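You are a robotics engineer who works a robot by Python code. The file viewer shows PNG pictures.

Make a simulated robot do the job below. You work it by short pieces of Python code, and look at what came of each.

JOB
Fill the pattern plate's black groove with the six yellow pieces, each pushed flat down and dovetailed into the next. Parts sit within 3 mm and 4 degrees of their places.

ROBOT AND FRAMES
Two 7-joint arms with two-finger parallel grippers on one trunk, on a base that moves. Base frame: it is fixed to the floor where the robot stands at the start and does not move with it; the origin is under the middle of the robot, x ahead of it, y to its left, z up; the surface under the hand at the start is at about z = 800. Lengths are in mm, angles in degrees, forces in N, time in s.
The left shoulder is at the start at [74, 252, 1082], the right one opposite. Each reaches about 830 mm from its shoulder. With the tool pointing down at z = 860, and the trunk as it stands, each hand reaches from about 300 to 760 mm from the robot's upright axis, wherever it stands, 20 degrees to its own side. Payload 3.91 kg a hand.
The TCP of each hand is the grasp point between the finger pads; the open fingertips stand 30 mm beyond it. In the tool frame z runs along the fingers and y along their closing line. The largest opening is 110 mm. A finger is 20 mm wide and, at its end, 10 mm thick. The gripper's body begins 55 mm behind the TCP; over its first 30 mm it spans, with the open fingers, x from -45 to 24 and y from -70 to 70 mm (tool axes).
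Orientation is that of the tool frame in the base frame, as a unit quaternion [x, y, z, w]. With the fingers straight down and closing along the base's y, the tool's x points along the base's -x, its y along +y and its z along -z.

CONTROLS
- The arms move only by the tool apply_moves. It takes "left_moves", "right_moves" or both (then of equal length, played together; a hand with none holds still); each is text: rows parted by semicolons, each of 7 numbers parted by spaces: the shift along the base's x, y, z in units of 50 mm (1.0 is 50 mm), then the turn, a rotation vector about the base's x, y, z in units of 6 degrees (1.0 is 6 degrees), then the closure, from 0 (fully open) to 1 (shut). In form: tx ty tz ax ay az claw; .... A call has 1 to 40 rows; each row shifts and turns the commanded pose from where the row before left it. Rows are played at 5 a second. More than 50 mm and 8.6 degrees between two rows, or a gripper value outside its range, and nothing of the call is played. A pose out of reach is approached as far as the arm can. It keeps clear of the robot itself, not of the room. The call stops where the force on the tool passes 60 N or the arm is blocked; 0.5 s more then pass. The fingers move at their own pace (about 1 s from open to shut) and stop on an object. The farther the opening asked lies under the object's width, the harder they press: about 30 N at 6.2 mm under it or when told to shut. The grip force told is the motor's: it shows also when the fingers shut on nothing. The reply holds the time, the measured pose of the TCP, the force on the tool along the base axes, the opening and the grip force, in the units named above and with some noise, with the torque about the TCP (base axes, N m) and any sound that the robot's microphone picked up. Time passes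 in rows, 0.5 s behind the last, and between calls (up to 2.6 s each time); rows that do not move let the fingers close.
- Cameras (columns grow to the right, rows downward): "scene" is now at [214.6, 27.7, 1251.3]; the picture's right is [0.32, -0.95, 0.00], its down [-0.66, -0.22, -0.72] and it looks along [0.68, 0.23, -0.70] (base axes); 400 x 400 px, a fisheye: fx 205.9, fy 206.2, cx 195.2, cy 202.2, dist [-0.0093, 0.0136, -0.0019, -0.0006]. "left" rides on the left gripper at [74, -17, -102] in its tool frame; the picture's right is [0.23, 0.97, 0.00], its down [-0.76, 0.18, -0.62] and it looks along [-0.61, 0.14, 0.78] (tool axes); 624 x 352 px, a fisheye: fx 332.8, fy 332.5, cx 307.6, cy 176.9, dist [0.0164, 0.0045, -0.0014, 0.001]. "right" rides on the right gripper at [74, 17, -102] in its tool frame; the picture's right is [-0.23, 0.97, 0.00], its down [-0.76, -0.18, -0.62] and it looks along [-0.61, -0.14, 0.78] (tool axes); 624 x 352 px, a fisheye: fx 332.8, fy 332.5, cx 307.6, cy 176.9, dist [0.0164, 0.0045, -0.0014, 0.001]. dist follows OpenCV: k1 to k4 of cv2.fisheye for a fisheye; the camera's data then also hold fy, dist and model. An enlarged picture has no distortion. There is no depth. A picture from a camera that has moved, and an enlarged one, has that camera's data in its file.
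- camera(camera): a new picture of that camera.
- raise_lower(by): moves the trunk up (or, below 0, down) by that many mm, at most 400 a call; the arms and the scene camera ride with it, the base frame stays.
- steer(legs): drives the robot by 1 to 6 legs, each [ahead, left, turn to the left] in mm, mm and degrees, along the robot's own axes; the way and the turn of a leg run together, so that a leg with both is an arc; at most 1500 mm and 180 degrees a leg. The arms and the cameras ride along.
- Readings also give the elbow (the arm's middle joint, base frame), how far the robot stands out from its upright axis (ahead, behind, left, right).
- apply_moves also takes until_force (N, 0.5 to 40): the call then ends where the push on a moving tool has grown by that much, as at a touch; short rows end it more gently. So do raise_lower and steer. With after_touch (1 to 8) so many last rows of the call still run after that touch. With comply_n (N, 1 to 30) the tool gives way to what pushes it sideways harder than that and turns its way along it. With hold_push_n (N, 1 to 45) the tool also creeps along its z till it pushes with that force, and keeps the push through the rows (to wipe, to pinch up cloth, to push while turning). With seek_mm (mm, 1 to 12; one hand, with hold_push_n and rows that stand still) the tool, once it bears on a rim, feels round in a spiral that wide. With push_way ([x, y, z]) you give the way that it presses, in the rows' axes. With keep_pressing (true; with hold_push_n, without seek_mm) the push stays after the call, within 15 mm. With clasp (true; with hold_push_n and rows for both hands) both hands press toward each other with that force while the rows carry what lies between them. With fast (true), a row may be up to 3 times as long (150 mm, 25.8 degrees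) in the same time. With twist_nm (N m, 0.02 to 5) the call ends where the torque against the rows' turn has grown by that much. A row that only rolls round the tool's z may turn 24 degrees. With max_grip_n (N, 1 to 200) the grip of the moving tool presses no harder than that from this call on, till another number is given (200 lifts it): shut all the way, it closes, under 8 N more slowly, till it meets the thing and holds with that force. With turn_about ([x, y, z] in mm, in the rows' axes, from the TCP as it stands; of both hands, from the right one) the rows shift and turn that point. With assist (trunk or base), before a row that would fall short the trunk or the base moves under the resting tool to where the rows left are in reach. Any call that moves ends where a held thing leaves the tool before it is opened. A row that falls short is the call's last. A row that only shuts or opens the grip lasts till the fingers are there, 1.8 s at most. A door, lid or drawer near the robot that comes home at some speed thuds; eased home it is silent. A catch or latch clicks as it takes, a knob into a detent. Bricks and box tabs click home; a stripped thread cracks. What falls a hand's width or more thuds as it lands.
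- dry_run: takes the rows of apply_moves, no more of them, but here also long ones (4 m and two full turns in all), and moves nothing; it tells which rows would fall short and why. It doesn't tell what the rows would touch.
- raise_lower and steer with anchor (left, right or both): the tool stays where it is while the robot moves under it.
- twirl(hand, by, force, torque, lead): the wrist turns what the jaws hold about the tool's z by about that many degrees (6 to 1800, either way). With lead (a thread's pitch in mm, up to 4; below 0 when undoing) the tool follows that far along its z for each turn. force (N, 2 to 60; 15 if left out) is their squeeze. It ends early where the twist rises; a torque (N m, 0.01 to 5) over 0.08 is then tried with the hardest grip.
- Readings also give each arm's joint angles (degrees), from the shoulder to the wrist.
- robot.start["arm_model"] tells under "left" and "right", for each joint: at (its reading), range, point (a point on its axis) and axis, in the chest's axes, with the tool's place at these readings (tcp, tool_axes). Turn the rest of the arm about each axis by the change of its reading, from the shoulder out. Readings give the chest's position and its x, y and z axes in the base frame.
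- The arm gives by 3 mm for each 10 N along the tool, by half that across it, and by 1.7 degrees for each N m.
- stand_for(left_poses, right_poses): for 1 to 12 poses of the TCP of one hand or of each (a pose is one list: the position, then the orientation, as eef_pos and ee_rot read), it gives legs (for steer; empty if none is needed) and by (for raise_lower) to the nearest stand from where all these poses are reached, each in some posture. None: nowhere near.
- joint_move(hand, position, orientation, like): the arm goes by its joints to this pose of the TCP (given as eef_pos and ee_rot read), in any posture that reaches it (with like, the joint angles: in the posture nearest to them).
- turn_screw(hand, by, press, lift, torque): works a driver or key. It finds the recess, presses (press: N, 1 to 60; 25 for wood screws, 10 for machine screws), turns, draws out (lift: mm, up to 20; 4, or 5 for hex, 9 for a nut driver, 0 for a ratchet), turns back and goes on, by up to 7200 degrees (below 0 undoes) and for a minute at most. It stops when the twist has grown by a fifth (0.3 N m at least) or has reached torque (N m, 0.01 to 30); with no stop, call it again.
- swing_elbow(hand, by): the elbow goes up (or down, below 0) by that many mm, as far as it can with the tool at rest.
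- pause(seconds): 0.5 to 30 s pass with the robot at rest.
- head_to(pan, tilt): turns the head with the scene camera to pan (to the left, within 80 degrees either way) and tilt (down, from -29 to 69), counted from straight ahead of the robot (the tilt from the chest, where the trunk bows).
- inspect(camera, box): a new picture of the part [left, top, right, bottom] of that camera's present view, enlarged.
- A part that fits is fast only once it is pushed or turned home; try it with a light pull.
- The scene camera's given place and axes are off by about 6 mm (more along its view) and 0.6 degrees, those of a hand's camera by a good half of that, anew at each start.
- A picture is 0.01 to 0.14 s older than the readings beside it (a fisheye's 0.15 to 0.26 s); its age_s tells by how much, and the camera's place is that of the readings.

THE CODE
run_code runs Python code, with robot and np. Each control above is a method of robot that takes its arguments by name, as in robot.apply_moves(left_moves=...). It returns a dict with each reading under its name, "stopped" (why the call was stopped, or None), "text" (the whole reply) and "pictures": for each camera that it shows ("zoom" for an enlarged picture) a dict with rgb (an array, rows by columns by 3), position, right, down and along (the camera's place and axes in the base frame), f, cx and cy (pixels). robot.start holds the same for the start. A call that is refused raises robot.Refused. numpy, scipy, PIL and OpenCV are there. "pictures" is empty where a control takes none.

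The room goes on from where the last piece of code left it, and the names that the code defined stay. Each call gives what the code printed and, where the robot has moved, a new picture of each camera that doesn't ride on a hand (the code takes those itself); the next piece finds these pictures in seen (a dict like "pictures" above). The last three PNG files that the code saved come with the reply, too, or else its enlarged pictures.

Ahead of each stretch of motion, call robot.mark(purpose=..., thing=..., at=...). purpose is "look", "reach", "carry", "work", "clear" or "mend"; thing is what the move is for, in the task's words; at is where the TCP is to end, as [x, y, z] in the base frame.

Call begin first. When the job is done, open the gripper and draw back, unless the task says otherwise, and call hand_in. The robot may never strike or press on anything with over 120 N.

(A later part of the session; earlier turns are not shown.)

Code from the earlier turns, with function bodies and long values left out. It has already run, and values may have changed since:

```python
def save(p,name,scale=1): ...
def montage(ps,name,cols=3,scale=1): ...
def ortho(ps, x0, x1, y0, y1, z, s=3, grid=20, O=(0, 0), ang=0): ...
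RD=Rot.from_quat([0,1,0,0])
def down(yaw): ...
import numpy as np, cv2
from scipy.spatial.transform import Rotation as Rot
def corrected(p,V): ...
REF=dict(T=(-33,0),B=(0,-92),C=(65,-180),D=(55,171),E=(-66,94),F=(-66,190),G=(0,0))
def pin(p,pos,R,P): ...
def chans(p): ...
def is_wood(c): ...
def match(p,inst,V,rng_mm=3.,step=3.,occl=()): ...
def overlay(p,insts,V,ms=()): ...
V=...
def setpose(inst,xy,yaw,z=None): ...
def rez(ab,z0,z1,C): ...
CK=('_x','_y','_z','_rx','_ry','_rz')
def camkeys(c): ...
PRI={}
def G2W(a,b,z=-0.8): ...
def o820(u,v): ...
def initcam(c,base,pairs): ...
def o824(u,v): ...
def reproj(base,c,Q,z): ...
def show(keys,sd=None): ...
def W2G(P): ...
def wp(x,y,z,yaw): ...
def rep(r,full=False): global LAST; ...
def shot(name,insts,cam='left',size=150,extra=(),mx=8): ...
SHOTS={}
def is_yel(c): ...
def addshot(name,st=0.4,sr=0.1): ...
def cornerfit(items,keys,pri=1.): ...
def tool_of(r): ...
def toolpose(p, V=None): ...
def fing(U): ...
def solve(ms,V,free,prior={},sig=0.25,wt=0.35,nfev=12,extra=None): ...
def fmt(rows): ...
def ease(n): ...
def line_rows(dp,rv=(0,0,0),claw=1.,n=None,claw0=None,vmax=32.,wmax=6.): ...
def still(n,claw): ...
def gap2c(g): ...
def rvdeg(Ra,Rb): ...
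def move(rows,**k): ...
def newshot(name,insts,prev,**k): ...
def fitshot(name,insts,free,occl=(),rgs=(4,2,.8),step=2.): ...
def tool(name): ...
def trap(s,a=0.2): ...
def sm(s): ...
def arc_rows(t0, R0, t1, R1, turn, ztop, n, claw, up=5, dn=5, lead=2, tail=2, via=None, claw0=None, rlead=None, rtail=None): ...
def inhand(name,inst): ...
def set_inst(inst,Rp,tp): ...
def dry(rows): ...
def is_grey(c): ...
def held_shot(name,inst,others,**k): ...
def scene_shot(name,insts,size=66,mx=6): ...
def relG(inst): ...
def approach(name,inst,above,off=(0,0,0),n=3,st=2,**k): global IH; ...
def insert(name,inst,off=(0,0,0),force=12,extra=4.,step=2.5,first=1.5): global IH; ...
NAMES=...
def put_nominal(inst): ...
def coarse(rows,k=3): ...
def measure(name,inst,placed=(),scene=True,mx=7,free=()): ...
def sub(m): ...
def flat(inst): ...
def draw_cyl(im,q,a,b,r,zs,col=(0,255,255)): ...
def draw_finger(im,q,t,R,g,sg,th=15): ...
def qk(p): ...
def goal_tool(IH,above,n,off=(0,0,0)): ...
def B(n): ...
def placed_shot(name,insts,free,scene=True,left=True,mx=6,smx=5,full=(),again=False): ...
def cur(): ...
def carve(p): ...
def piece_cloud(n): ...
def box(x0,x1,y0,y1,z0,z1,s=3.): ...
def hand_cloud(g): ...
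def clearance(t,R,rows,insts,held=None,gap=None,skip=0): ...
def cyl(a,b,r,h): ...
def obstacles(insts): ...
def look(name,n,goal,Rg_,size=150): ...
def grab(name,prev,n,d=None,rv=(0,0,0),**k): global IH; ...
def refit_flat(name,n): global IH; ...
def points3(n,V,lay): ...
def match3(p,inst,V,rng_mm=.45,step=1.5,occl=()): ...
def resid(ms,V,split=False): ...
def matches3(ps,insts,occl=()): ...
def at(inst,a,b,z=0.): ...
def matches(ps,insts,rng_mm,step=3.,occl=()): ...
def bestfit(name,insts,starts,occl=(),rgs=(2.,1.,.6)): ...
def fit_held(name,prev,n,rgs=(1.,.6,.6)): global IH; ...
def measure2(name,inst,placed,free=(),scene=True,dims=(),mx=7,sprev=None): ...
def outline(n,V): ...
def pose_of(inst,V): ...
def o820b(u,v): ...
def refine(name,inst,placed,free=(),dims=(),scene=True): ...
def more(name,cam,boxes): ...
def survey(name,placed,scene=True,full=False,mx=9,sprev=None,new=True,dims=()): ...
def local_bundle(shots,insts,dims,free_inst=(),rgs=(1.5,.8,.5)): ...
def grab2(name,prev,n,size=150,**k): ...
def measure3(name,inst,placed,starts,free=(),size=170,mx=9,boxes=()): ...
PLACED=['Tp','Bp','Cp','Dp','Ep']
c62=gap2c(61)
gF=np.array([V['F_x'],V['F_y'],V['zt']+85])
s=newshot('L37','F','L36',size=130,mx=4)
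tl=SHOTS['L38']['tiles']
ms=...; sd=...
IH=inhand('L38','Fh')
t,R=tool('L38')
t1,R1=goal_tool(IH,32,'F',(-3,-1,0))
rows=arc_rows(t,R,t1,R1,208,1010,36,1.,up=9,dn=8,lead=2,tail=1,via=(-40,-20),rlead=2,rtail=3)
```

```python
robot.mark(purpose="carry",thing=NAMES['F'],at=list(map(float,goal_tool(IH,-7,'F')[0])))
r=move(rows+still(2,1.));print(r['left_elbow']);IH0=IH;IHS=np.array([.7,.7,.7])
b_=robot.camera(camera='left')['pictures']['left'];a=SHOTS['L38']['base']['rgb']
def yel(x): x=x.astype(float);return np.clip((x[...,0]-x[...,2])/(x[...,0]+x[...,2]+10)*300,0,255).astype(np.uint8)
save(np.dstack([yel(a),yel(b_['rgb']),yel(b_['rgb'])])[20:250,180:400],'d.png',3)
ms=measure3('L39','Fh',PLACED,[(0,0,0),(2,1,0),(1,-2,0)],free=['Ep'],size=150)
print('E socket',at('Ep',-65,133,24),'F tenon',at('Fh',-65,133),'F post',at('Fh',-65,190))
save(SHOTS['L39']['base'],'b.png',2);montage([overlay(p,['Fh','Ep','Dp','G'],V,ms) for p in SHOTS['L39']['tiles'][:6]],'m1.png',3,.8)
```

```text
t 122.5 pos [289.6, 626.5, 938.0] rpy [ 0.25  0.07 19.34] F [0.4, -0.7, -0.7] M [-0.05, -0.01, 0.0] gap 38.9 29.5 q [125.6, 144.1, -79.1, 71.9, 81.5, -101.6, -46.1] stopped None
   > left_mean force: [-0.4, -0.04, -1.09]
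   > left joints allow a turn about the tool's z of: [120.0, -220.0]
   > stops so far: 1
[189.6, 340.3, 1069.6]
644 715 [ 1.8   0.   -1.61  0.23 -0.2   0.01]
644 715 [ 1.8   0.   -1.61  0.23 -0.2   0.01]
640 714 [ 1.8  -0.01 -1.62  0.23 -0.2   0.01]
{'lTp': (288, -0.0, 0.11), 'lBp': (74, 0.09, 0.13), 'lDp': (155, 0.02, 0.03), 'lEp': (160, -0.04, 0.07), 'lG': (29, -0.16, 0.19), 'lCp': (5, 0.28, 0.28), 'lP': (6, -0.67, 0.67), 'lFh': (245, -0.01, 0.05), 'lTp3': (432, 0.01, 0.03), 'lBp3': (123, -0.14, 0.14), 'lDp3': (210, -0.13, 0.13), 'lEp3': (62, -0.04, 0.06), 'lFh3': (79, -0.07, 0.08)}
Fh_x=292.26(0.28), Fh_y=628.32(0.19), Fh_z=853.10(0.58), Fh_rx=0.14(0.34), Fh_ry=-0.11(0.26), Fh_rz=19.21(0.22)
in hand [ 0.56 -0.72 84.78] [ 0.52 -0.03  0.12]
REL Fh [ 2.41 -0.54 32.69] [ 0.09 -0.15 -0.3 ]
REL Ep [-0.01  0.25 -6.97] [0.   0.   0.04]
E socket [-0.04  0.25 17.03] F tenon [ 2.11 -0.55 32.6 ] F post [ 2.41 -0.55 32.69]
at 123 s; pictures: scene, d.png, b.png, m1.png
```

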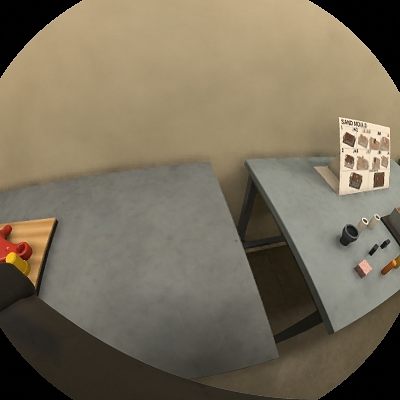

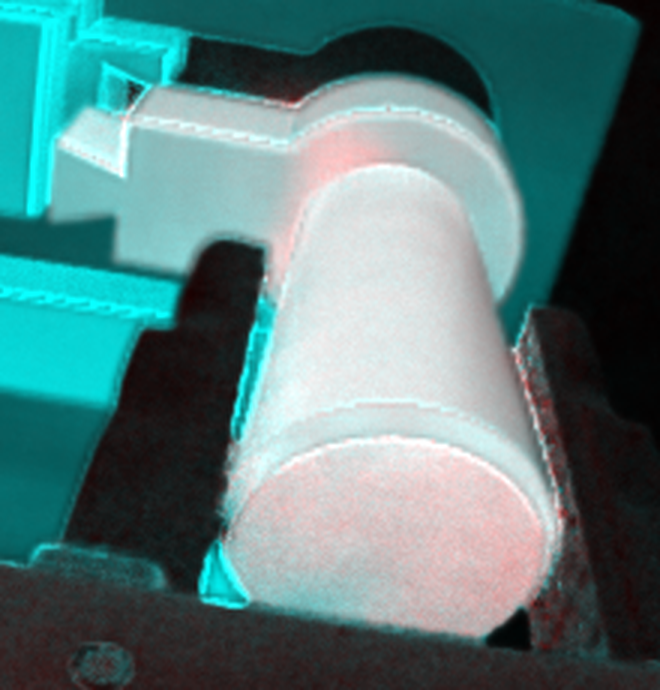

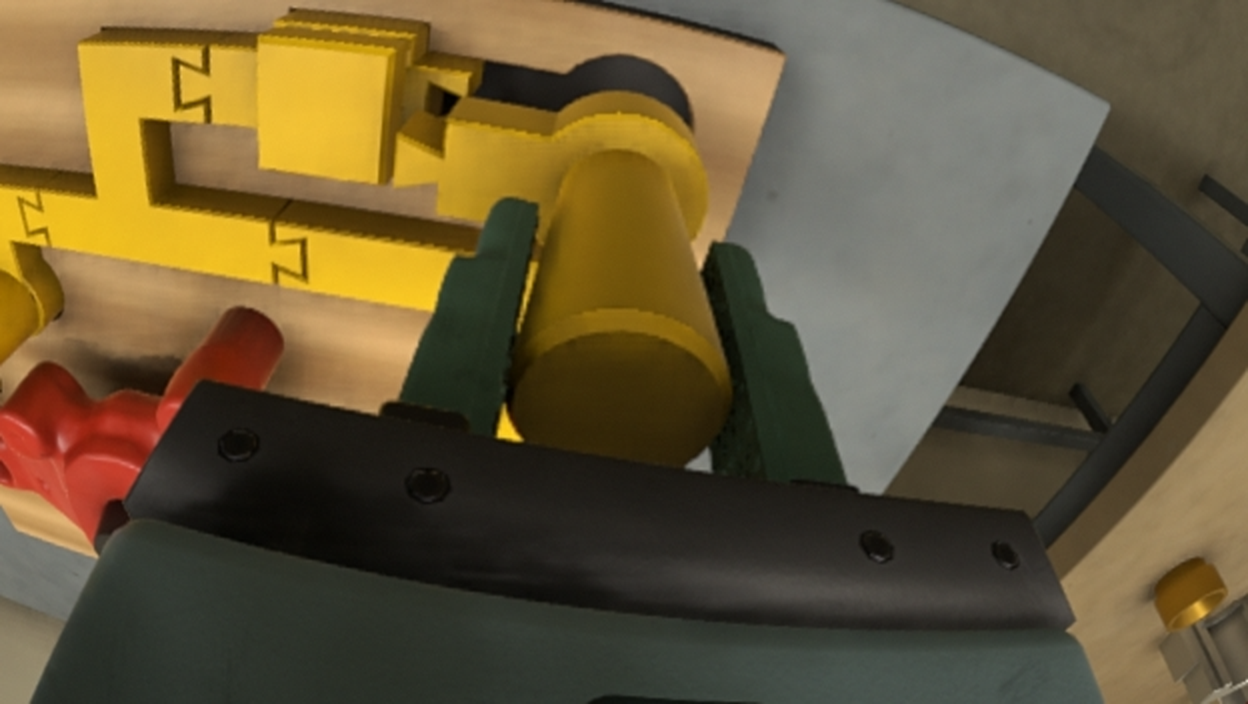

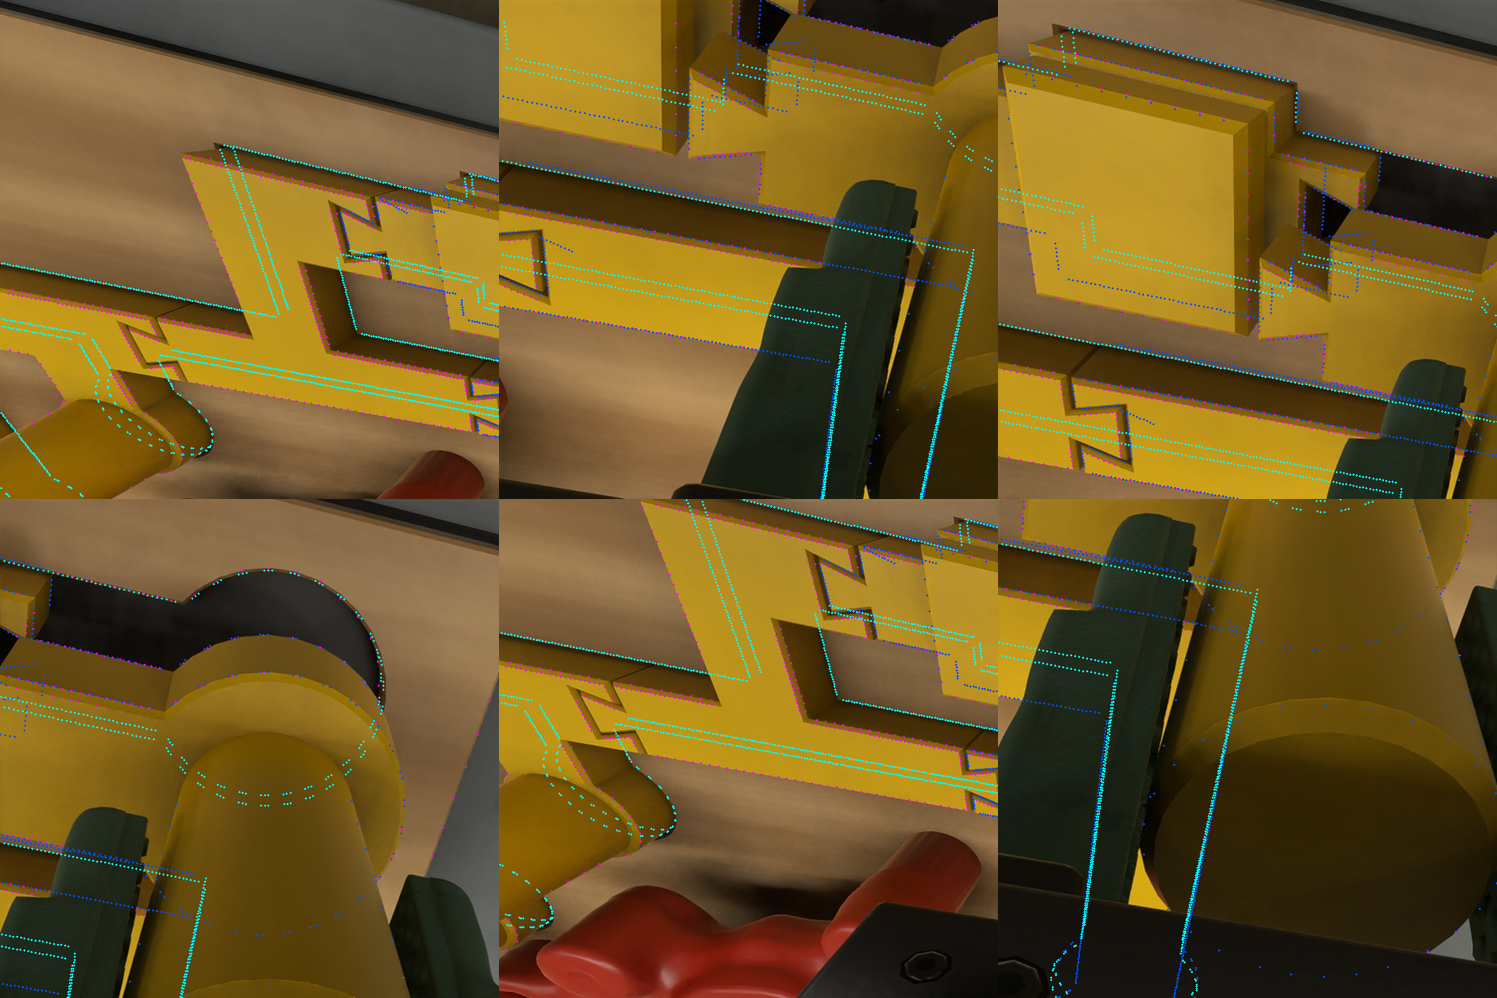

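```python
IHS=np.array([.3,.3,.3])
r=approach('L39','Fh',20,(0,0.1,0),n=3)
ms=measure3('L40','Fh',PLACED,[[V['L39'+k] for k in CK[:3]],(0,0,0)],free=['Ep','Tp','Dp','Bp'],size=150,mx=7,boxes=[[270,5,370,105],[200,5,300,105],[330,10,450,130],[280,0,360,80]])
print('E socket',at('Ep',-65,133,24),'F tenon',at('Fh',-65,133),'F post',at('Fh',-65,190))
save(SHOTS['L40']['base'],'b.png',2);montage([overlay(p,['Fh','Ep','G'],V,ms) for p in SHOTS['L40']['tiles'][-4:-2]],'m1.png',2,1.1)
```

```text
delta [ -2.36   0.02 -12.68] [-0.14  0.11  0.3 ]
t 123.6 pos [286.4, 626.2, 925.6] rpy [-0.21  0.15 19.81] F [0.0, -0.3, -1.6] M [0.02, 0.03, 0.06] gap 38.9 29.7 q [126.7, 144.3, -80.7, 71.5, 81.2, -100.8, -46.2] stopped None
   > left_mean force: [-0.52, -0.03, -0.87]
   > left joints allow a turn about the tool's z of: [120.0, -220.0]
   > stops so far: 1
636 734 [ 2.01  0.55  0.76  0.17 -0.05  0.  ]
631 733 [ 2.01  0.55  0.78  0.17 -0.05  0.  ]
{'lTp': (279, 0.06, 0.06), 'lBp': (62, 0.09, 0.09), 'lCp': (1, 0.26, 0.26), 'lDp': (127, 0.1, 0.1), 'lEp': (200, -0.03, 0.06), 'lG': (63, -0.03, 0.14), 'lP': (13, -0.32, 0.32), 'lFh': (335, 0.01, 0.05), 'lTp3': (454, -0.01, 0.04), 'lBp3': (116, -0.05, 0.05), 'lDp3': (189, -0.05, 0.06), 'lEp3': (59, -0.04, 0.05), 'lFh3': (101, -0.08, 0.09)}
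Fh_x=289.64(0.22), Fh_y=627.42(0.18), Fh_z=840.67(0.51), Fh_rx=-0.31(0.27), Fh_ry=-0.20(0.23), Fh_rz=19.70(0.16)
in hand [ 0.61 -0.66 84.71] [ 0.47 -0.06  0.08]
REL Fh [-0.36 -0.52 20.26] [-0.35 -0.08  0.18]
REL Ep [-0.07  0.42 -6.97] [0.   0.   0.04]
REL Tp [ 0.43 -0.33 -6.97] [ 0.  0. -0.]
REL Dp [ 0.29  0.07 -6.97] [0.   0.   0.39]
REL Bp [ 0.54 -0.34 -6.97] [0.   0.   0.08]
E socket [-0.1   0.42 17.03] F tenon [-0.18 -0.51 20.61] F post [-0.36 -0.51 20.26]
at 124 s; pictures: scene, b.png, m1.png
```

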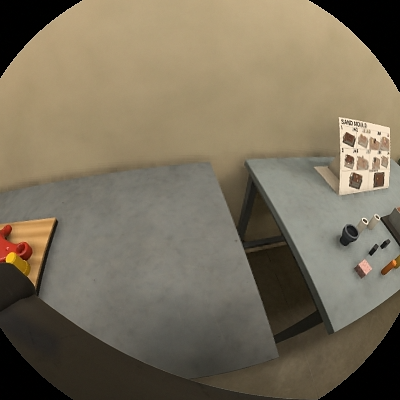

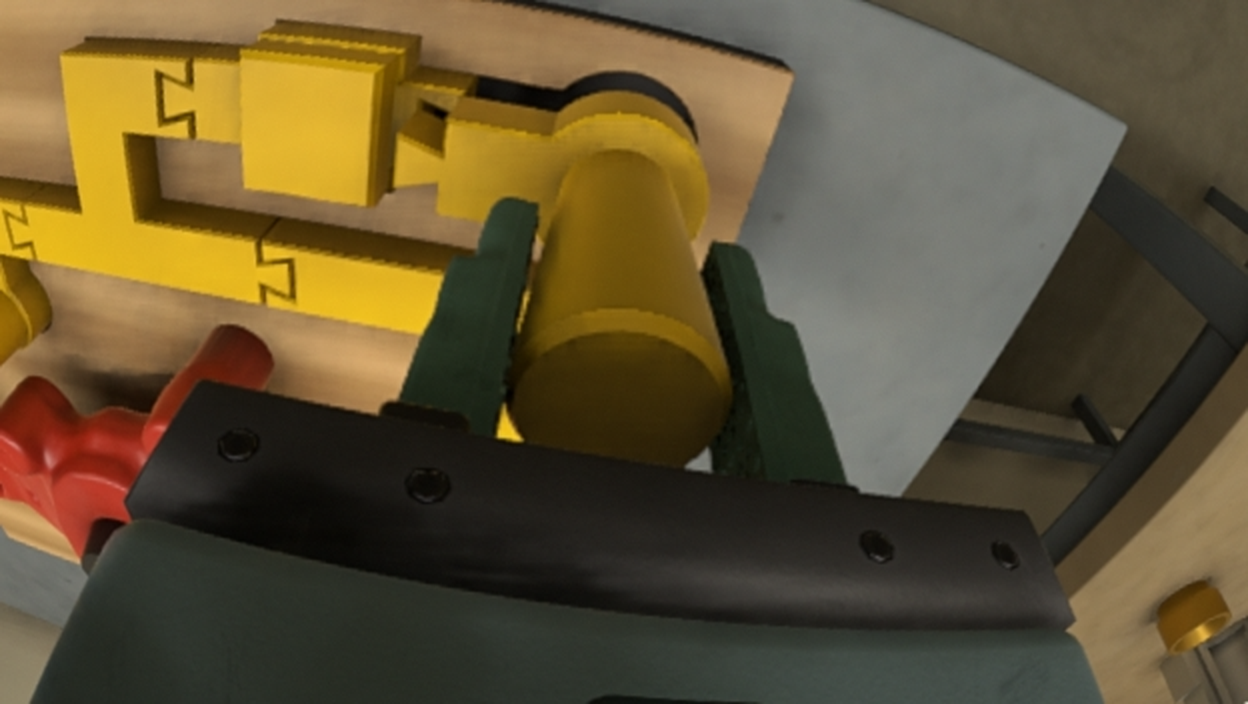

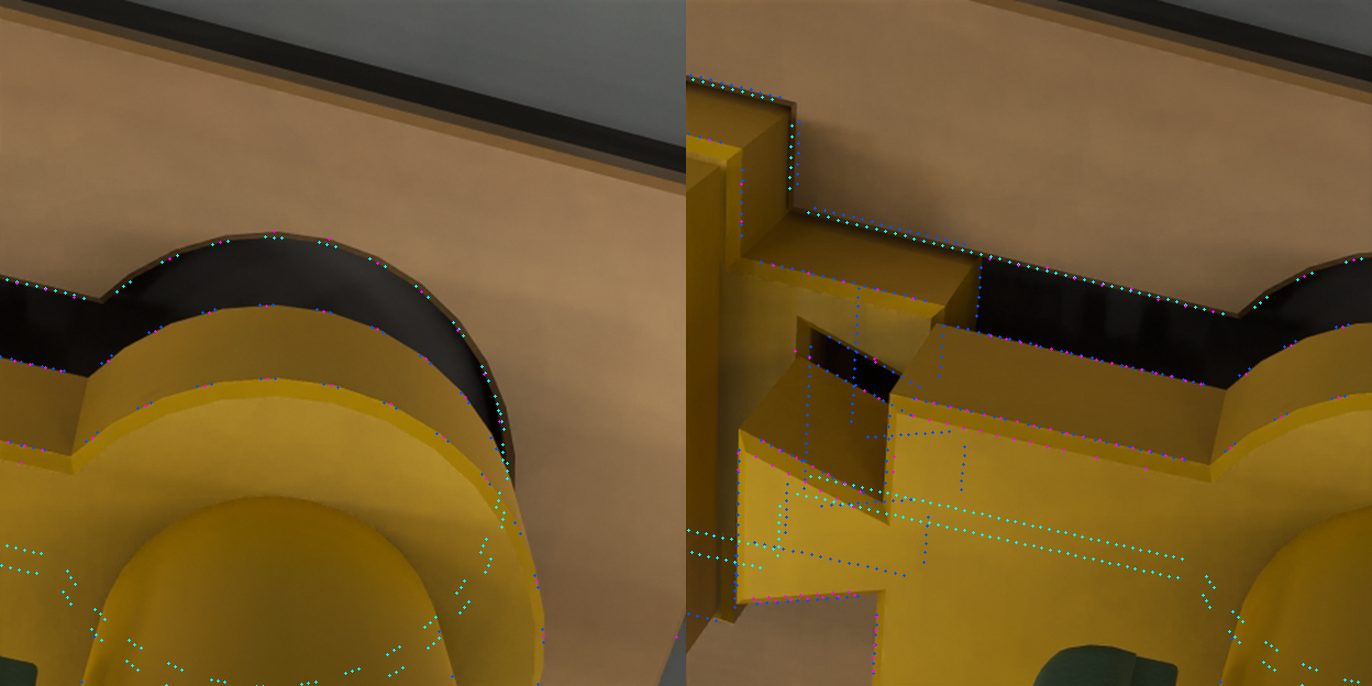

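```python
r=insert('L40','Fh',(-0.1,0.15,0.1,-.1,0),force=8,extra=2.2,step=3.,first=1.5)
IH0=IH
ms=measure3('L41','Fh',PLACED,[[V['L40'+k] for k in CK[:3]],(0,0,0)],free=['Ep','Tp','Dp'],size=150,mx=7,boxes=[[270,5,370,105],[200,15,300,115]])
print('E socket',at('Ep',-65,133,24),'F tenon',at('Fh',-65,133),'F post',at('Fh',-65,190))
save(SHOTS['L41']['base'],'b.png',2);montage(SHOTS['L41']['tiles'][-2:],'m1.png',2,1.)
```

```text
delta [  0.26   0.41 -27.23] [ 0.21  0.16 -0.08] seat z reading 898.3683357703746
t 126.4 pos [288.2, 626.5, 899.6] rpy [ 0.1   0.56 19.81] F [-1.4, 1.4, 4.0] M [-0.16, -0.08, 0.02] gap 38.9 30.1 q [129.1, 144.7, -84.3, 71.9, 79.7, -98.1, -46.0] stopped None
   > left_mean force: [-0.75, 1.04, 4.47]
   > left joints allow a turn about the tool's z of: [120.0, -220.0]
   > stops so far: 1
495 584 [ 2.91  0.17  0.36  0.23 -0.03 -0.01]
495 584 [ 2.91  0.17  0.36  0.23 -0.03 -0.01]
{'lTp': (236, 0.09, 0.09), 'lBp': (21, 0.22, 0.22), 'lDp': (119, 0.14, 0.14), 'lEp': (168, -0.04, 0.11), 'lP': (3, -0.35, 0.35), 'lFh': (155, 0.01, 0.08), 'lTp3': (381, -0.0, 0.04), 'lBp3': (49, -0.04, 0.05), 'lDp3': (158, -0.02, 0.05), 'lEp3': (142, -0.08, 0.08), 'lFh3': (166, 0.01, 0.07)}
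Fh_x=289.39(0.36), Fh_y=628.12(0.21), Fh_z=814.23(0.56), Fh_rx=-0.19(0.27), Fh_ry=0.33(0.26), Fh_rz=19.76(0.19)
in hand [ 0.77 -0.86 84.3 ] [0.54 0.06 0.05]
REL Fh [-0.36  0.23 -6.18] [-0.07  0.38  0.25]
REL Ep [-0.08  0.45 -6.97] [ 0.  0. -0.]
REL Tp [ 0.44 -0.3  -6.97] [0.   0.   0.04]
REL Dp [ 0.27  0.07 -6.97] [0.   0.   0.35]
E socket [-0.08  0.45 17.03] F tenon [-0.11  0.24 -6.12] F post [-0.36  0.24 -6.19]
at 126 s; pictures: scene, b.png, m1.png
```

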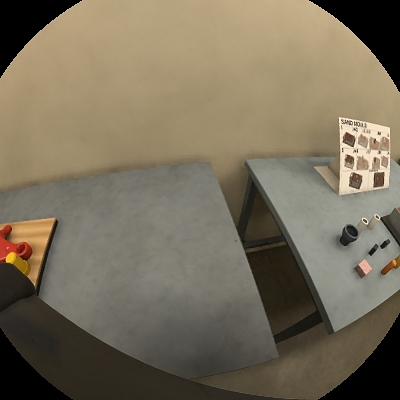

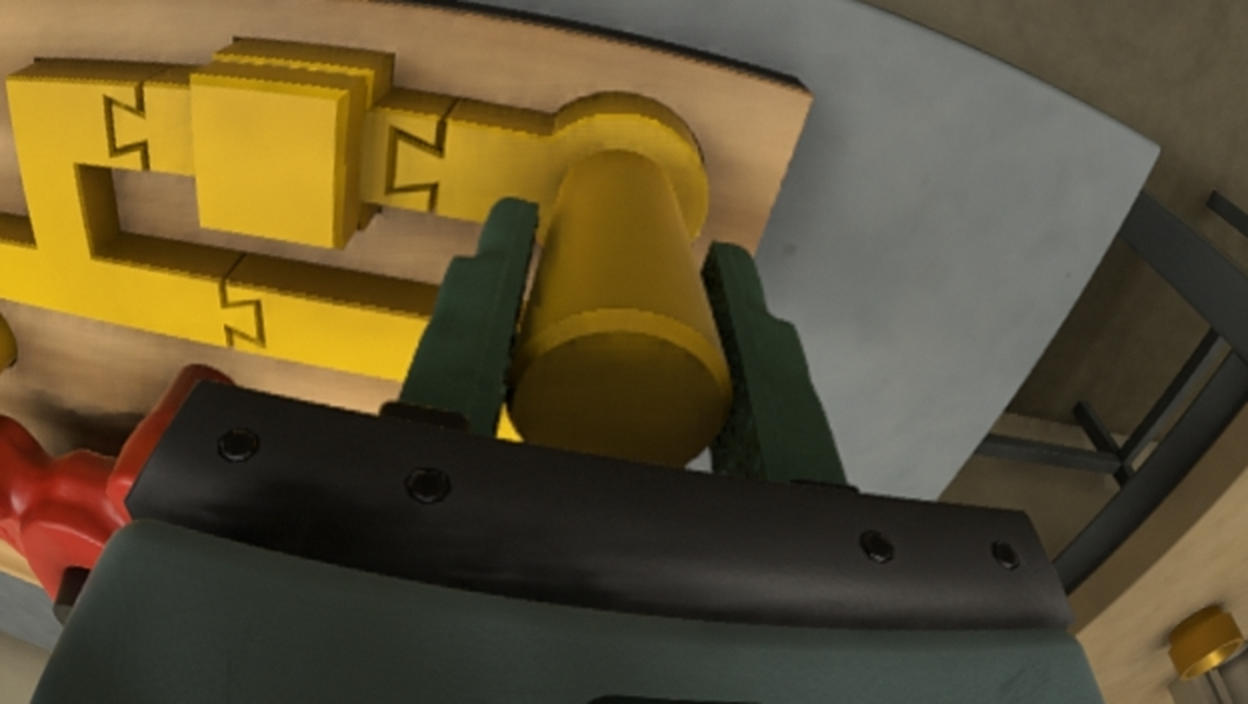

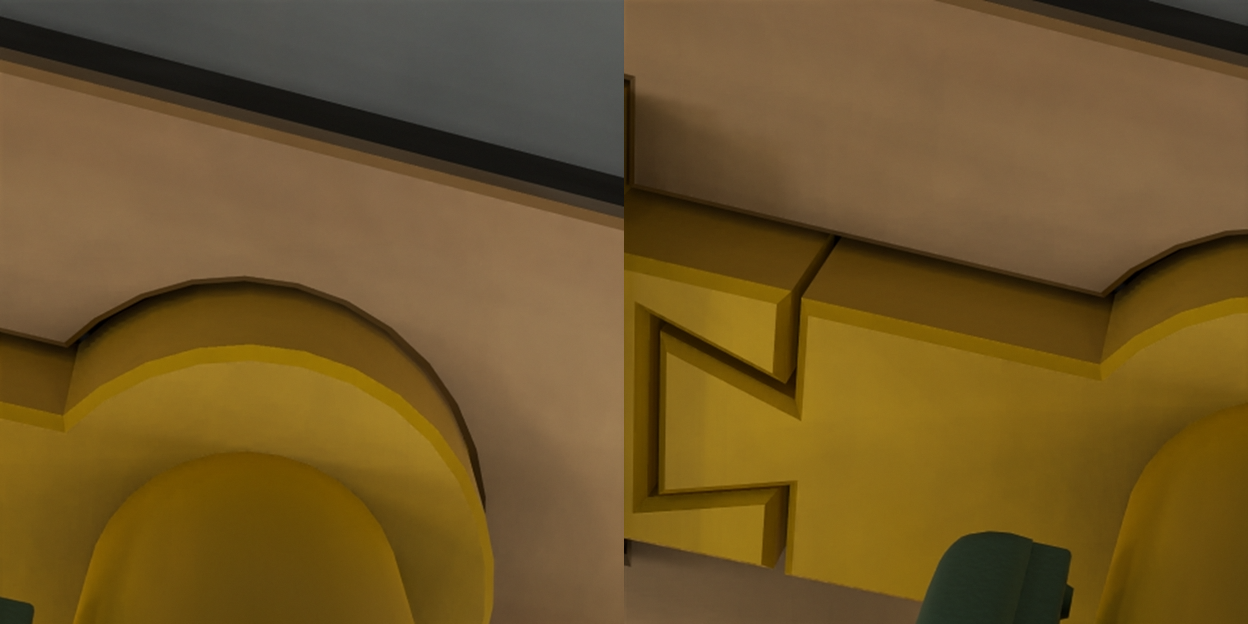

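```python
r=move([[0,0,-1.8/50,0,0,0,1.]]+still(2,1.))
ms=measure3('L42','Fh',PLACED,[[V['L41'+k] for k in CK[:3]]],free=['Ep','Tp','Dp'],size=150,mx=6,boxes=[[200,15,300,115]])
set_inst('Fp',*pose_of('Fh',V));flat('Fp')
t,R=tool('L42');t1=G2W(-60,60,200);R1=down(25).as_matrix()
rows=[[0,0,2/50,0,0,0,gap2c(70)]]+arc_rows(t,R,t1,R1,5,t1[2],12,0.,up=7,dn=1,lead=4,tail=0,claw0=gap2c(70))+still(2,0.)
dry(rows);clearance(t,R,rows,PLACED+['Fp'])
save(SHOTS['L42']['tiles'][-1],'z.png')
```

```text
t 127.1 pos [287.8, 626.5, 899.5] rpy [ 0.1   0.56 19.81] F [-1.1, 1.6, 8.5] M [-0.2, -0.14, 0.02] gap 38.9 29.9 q [129.1, 144.7, -84.3, 71.7, 79.7, -98.0, -46.1] stopped None
   > left_mean force: [-1.18, 1.86, 9.39]
   > left joints allow a turn about the tool's z of: [120.0, -220.0]
   > stops so far: 1
502 586 [ 2.92  0.36  0.35  0.17 -0.03 -0.03]
{'lTp': (236, 0.09, 0.09), 'lBp': (21, 0.22, 0.22), 'lDp': (118, 0.15, 0.15), 'lEp': (170, -0.03, 0.11), 'lP': (1, -0.32, 0.32), 'lFh': (135, 0.01, 0.08), 'lTp3': (381, -0.01, 0.04), 'lBp3': (51, -0.05, 0.05), 'lDp3': (158, -0.02, 0.06), 'lEp3': (143, -0.09, 0.09), 'lFh3': (158, 0.01, 0.05)}
Fh_x=289.49(0.44), Fh_y=628.04(0.21), Fh_z=813.80(0.76), Fh_rx=-0.22(0.28), Fh_ry=0.25(0.28), Fh_rz=19.75(0.21)
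in hand [ 0.51 -0.94 84.54] [0.5  0.08 0.04]
REL Fh [-0.3   0.12 -6.61] [-0.12  0.31  0.24]
REL Ep [-0.1   0.46 -6.97] [ 0.    0.   -0.01]
REL Tp [ 0.43 -0.28 -6.97] [0.   0.   0.04]
REL Dp [ 0.26  0.06 -6.97] [0.   0.   0.33]
turn 5.2 maxstep 26.0 mm 0.7 deg
left hand would fall short: row 9, 10, 11, 12, 13 (row 9: joint 2, 6 at its end (1 is at the shoulder); short by 11.0 mm and 0.0 degrees; another posture of the arm reaches the last pose; with assist the robot looks for a place from which the rows are in reach)
{('hand', 'Ep'): (30.1, 0), ('hand', 'Fp'): (15.1, 3)}
at 127 s; pictures: scene, z.png
```

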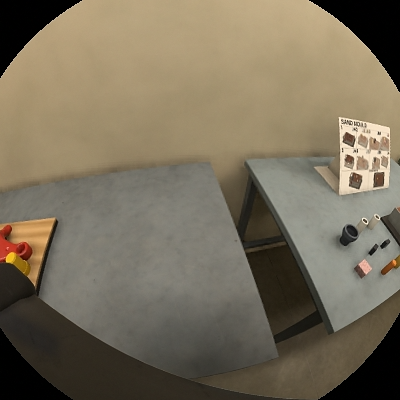

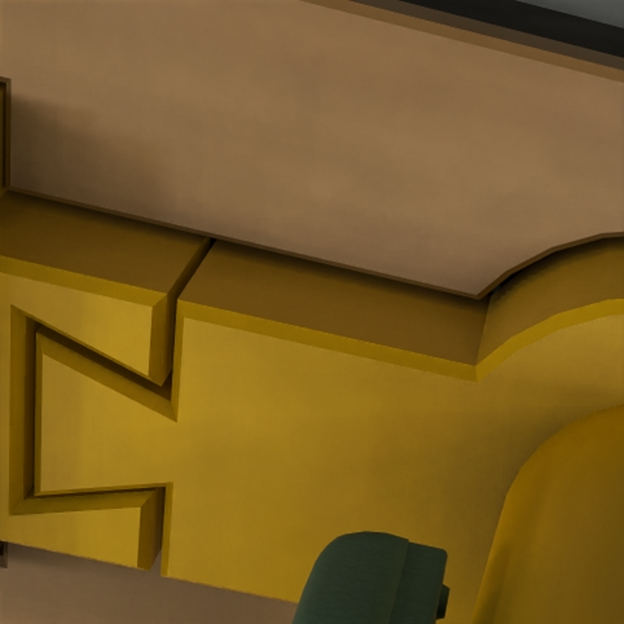

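```python
ALL6=PLACED+['Fp'];t,R=tool('L42');chosen=None
for a,b_,z,yw in [(-55,70,185,35),(-45,70,180,40),(-35,60,175,45),(-20,50,175,55),(0,40,175,65)]:
    t1=G2W(a,b_,z);R1=down(yw).as_matrix()
    rows=[[0,0,2/50,0,0,0,gap2c(70)]]+still(1,gap2c(70))+arc_rows(t,R,t1,R1,yw-20,t1[2],12,0.,up=6,dn=1,lead=4,tail=0,claw0=gap2c(70))+still(2,0.)
    tx=robot.dry_run(left_moves=fmt(rows))['text'];print(a,b_,z,tx[:90])
    if tx.startswith('every'): chosen=rows;break
clearance(t,R,chosen,ALL6)
```

```text
turn 15.2 maxstep 25.8 mm 2.2 deg
-55 70 185 left hand would fall short: row 10, 11, 12, 13 (row 10: joint 2, 6 at its end (1 is at the
turn 20.2 maxstep 24.6 mm 2.9 deg
-45 70 180 left hand would fall short: row 11, 12, 13 (row 11: joint 2, 6 at its end (1 is at the sho
turn 25.2 maxstep 23.9 mm 3.6 deg
-35 60 175 left hand would fall short: row 11, 12, 13 (row 11: joint 2, 6 at its end (1 is at the sho
turn 35.2 maxstep 26.4 mm 5.0 deg
-20 50 175 left hand would fall short: row 11, 12, 13 (row 11: joint 2, 6 at its end (1 is at the sho
turn 45.2 maxstep 29.3 mm 6.4 deg
0 40 175 every row is in reach
{('hand', 'Ep'): (30.1, 0), ('hand', 'Fp'): (15.2, 4)}
at 127 s; pictures: scene
```

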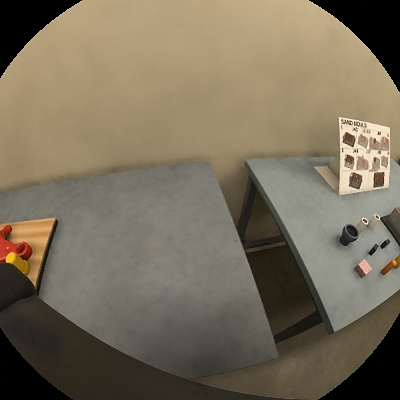

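```python
fallback=(chosen,t1);chosen=None
for a,b_,z,yw in [(-50,140,185,12),(-50,160,185,10),(-45,170,180,8),(-50,185,180,8)]:
    t1=G2W(a,b_,z);R1=down(yw).as_matrix()
    rows=[[0,0,2/50,0,0,0,gap2c(70)]]+still(1,gap2c(70))+arc_rows(t,R,t1,R1,yw-20,t1[2],11,0.,up=6,dn=1,lead=4,tail=0,claw0=gap2c(70))+still(2,0.)
    tx=robot.dry_run(left_moves=fmt(rows))['text'];print(a,b_,z,tx[:90])
    if tx.startswith('every'): chosen=rows;break
if chosen is None: chosen,t1=fallback
clearance(t,R,chosen,ALL6)
robot.mark(purpose="clear",thing=NAMES['F'],at=list(map(float,t1)))
r=move(still(1,gap2c(70))+chosen)
ms=survey('L43',ALL6,scene=False,mx=11)
Vflat=dict(V)
print('--- heights and tilts free')
ms=survey('L43',ALL6,scene=False,full=True,new=False)
save(SHOTS['L43']['base'],'b.png',2)
Rg,tg=pose_of('G',V);save(ortho([corrected(p,V) for p in SHOTS['L43']['tiles']+[SHOTS['L43']['base']]],-115,190,-260,260,V['G_z']+17,2.8,0,O=tg[:2],ang=V['G_rz']),'o.png')
```

```text
turn -7.8 maxstep 25.8 mm 1.3 deg
-50 140 185 every row is in reach
{('hand', 'Ep'): (30.1, 0), ('hand', 'Fp'): (15.1, 4)}
t 131.3 pos [316.9, 583.2, 1004.3] rpy [-0.08  0.35 12.06] F [-0.8, 0.4, 0.1] M [0.02, 0.04, 0.0] gap 110.0 0.0 q [120.3, 147.0, -71.3, 83.7, 88.1, -108.7, -43.5] stopped None
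   > left_mean force: [-0.31, 0.07, -0.02]
   > left joints allow a turn about the tool's z of: [120.0, -210.0]
   > stops so far: 1
L43_x=2.41(0.35), L43_y=-0.58(0.41), L43_z=-0.12(0.28), L43_rx=0.36(0.07), L43_ry=-0.36(0.08), L43_rz=-0.29(0.03)
{'lTp': (287, -0.02, 0.09), 'lBp': (159, 0.02, 0.06), 'lCp': (224, 0.07, 0.09), 'lDp': (295, -0.01, 0.09), 'lEp': (109, 0.03, 0.07), 'lFp': (88, 0.02, 0.1), 'lP': (56, -0.01, 0.02), 'lTp3': (406, -0.04, 0.05), 'lBp3': (206, -0.04, 0.05), 'lCp3': (214, -0.01, 0.03), 'lDp3': (285, -0.03, 0.04), 'lEp3': (146, 0.01, 0.02), 'lFp3': (101, 0.04, 0.04)}

REL Tp [ 0.27 -0.29 -6.97] [ 0.    0.   -0.02] [0.21 0.2  0.   0.   0.   0.09]
REL Bp [ 0.41 -0.34 -6.97] [0.   0.   0.07] [0.25 0.19 0.   0.   0.   0.11]
REL Cp [ 0.45 -0.05 -6.97] [0.   0.   0.19] [0.3  0.19 0.   0.   0.   0.11]
REL Dp [ 0.21  0.28 -6.97] [0.   0.   0.32] [0.27 0.17 0.   0.   0.   0.08]
REL Ep [-0.14  0.49 -6.97] [0. 0. 0.] [0.22 0.23 0.   0.   0.   0.1 ]
REL Fp [-0.02  0.13 -6.97] [0.   0.   0.43] [0.26 0.25 0.   0.   0.   0.2 ]
--- heights and tilts free
L43_x=2.50(0.33), L43_y=-0.48(0.40), L43_z=0.21(0.27), L43_rx=0.36(0.06), L43_ry=-0.31(0.07), L43_rz=-0.30(0.03)
{'lTp': (287, 0.01, 0.05), 'lBp': (190, 0.0, 0.08), 'lCp': (239, 0.03, 0.06), 'lDp': (294, -0.01, 0.1), 'lEp': (100, 0.04, 0.13), 'lFp': (87, 0.0, 0.12), 'lP': (56, 0.0, 0.03), 'lTp3': (407, -0.02, 0.04), 'lBp3': (207, -0.02, 0.04), 'lCp3': (212, -0.02, 0.03), 'lDp3': (287, -0.03, 0.04), 'lEp3': (145, 0.0, 0.03), 'lFp3': (108, 0.05, 0.05)}

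REL Tp [-0.36  0.06 -6.7 ] [0.43 0.45 0.07] [1.04 0.55 0.53 0.3  0.23 0.14]
REL Bp [-0.14 -0.38 -7.07] [0.14 0.22 0.03] [1.13 0.67 0.7  0.33 0.28 0.17]
REL Cp [-0.19 -0.04 -6.89] [-0.08  0.02  0.17] [1.19 0.72 0.53 0.25 0.24 0.2 ]
REL Dp [-0.43  0.26 -6.55] [0.11 0.31 0.29] [1.15 0.57 1.11 0.31 0.48 0.14]
REL Ep [-0.13  0.65 -6.4 ] [ 0.1  -0.99 -0.05] [1.08 0.7  0.99 1.09 0.73 0.27]
REL Fp [-0.45  0.27 -5.37] [ 0.18 -0.12  0.38] [1.05 0.6  1.28 0.39 0.27 0.26]
at 131 s; pictures: scene, b.png, o.png
```

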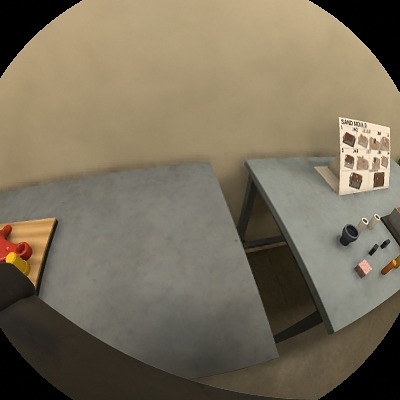

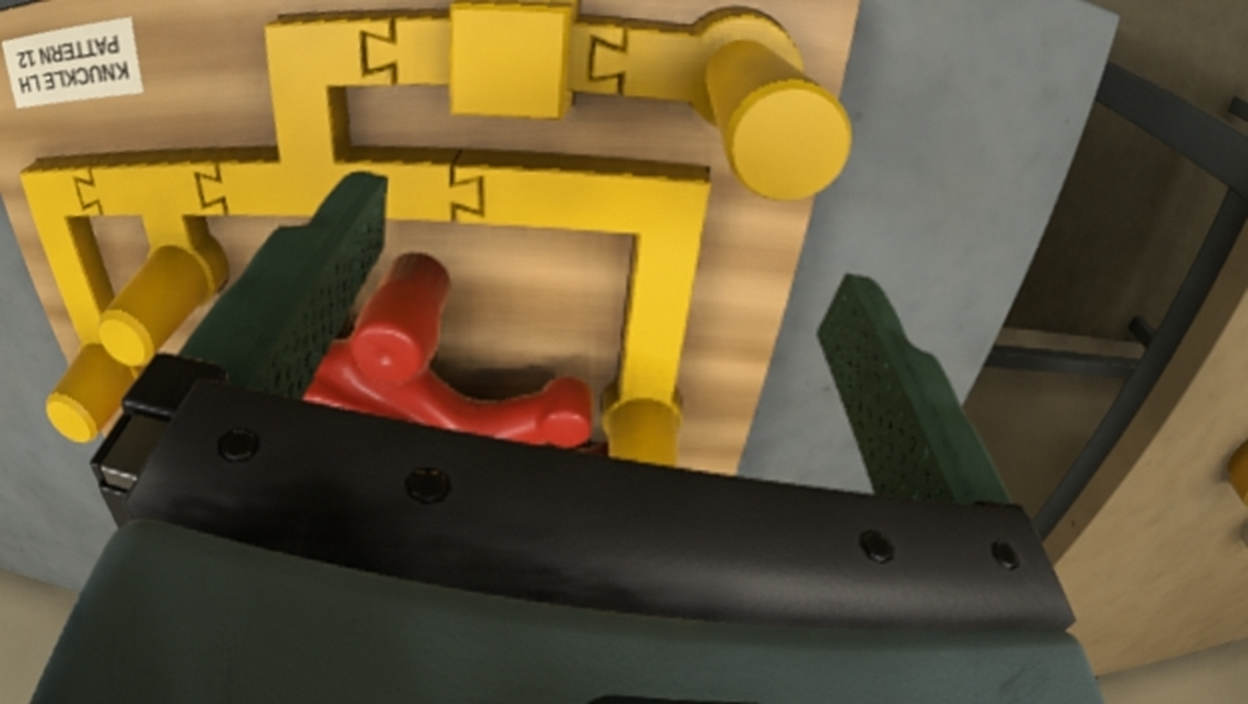

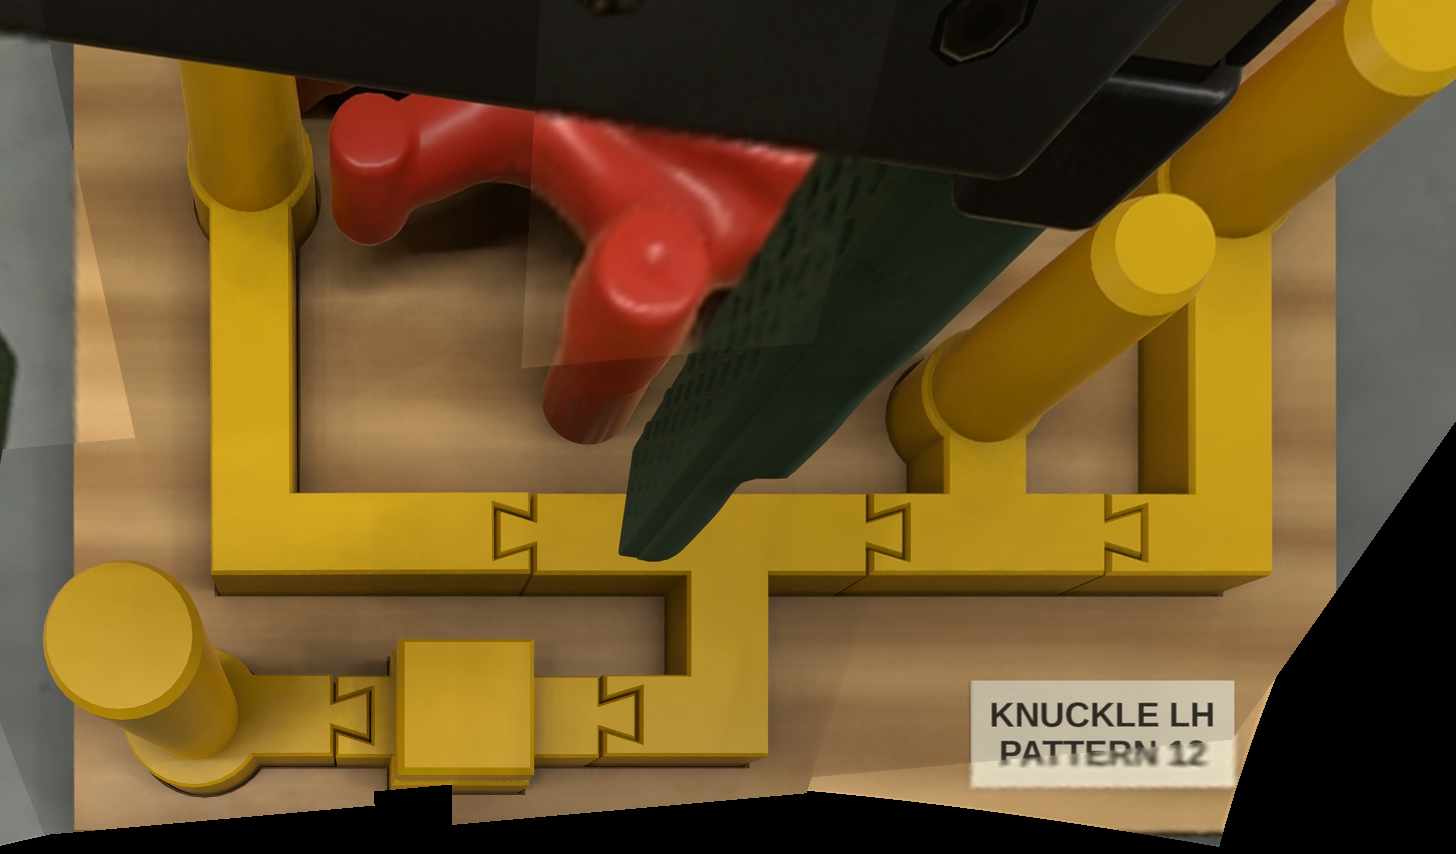

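```python
V.update(Vflat)
more('L43','left',[[275,0,345,70],[160,0,230,70]])
names=['L42','L43','L40','L39'];fr=sum([camkeys(n) for n in names],[])+camkeys('Fp')+camkeys('Ep')+[i+k for i in ('Tp','Bp','Cp','Dp') for k in ('_x','_y','_rz')]+['k0F','k1F','hF','kcF','hE','uE','vE','F0']
pri=dict(PRI);pri.update({k:(V[k],1. if k[:2] not in('Fp','Ep') else 3.) for k in fr if not k.startswith('L')})
for it in range(2):
    ms=[]
    for n in names:
        tl=SHOTS[n]['tiles'];ins=ALL6 if n in('L42','L43') else ['Tp','Ep','Bp']
        ms+=matches(tl,ins,.6,2.,ALL6)+matches3(tl,ins,ALL6)+matches(tl,['P'],.8,8.,ALL6)
    sd=solve(ms,V,fr,pri)
for i in ALL6: print('REL',i,*relG(i),np.array([sd.get(k,0) for k in camkeys(i)]))
print('tops at the joints: T',at('Tp',-65,38,24)[2],'E',at('Ep',-65,38,24)[2],at('Ep',-65,133,24)[2],'F',at('Fp',-65,133,24)[2])
montage(SHOTS['L43']['tiles'][-2:][::-1],'m1.png',2)
```

```text
REL Tp [ 0.1   0.02 -6.97] [ 0.    0.   -0.01] [0.42 0.22 0.   0.   0.   0.1 ]
REL Bp [ 0.25 -0.1  -6.97] [0.   0.   0.11] [0.44 0.23 0.   0.   0.   0.11]
REL Cp [ 0.32  0.1  -6.97] [0.   0.   0.19] [0.5  0.26 0.   0.   0.   0.12]
REL Dp [-0.02  0.56 -6.97] [0.   0.   0.33] [0.5  0.22 0.   0.   0.   0.1 ]
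REL Ep [-0.42  0.85 -6.84] [0.2  0.13 0.03] [0.48 0.27 0.29 0.25 0.32 0.12]
REL Fp [-0.22  0.72 -7.23] [-0.11  0.1   0.42] [0.51 0.37 0.46 0.41 0.25 0.19]
tops at the joints: T 17.0296935146298 E 16.956803821202925 17.291937160046928 F 16.8759568281082
at 131 s; pictures: m1.png
```

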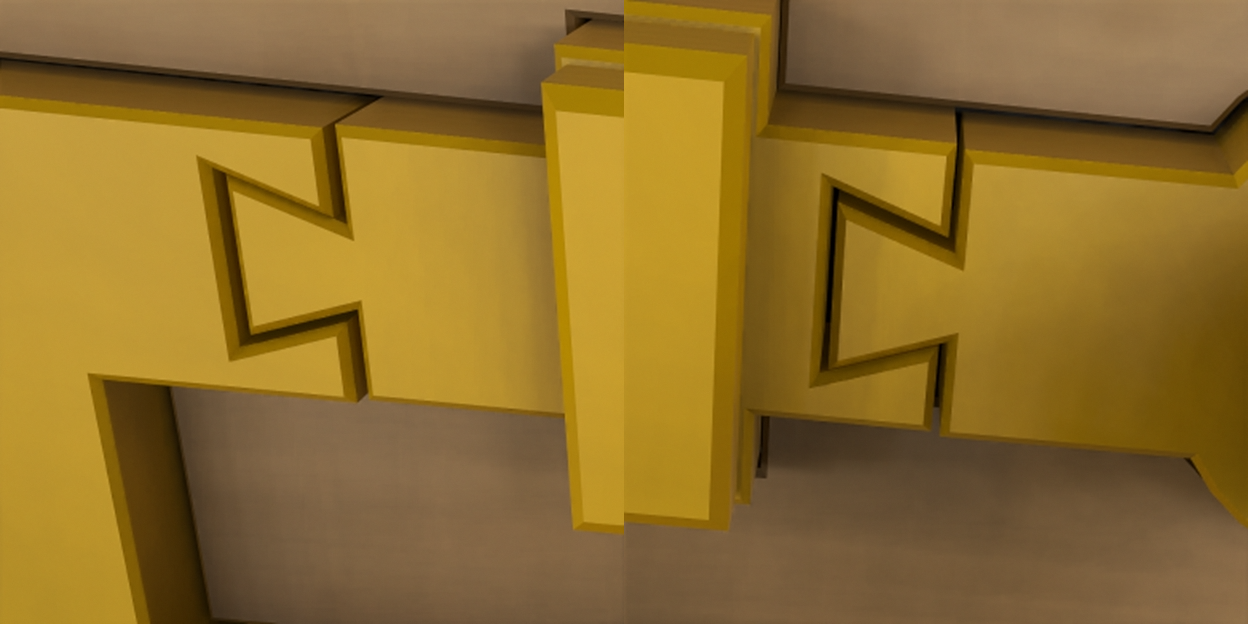

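Request:
hand_in()

```text
Handed in.
```

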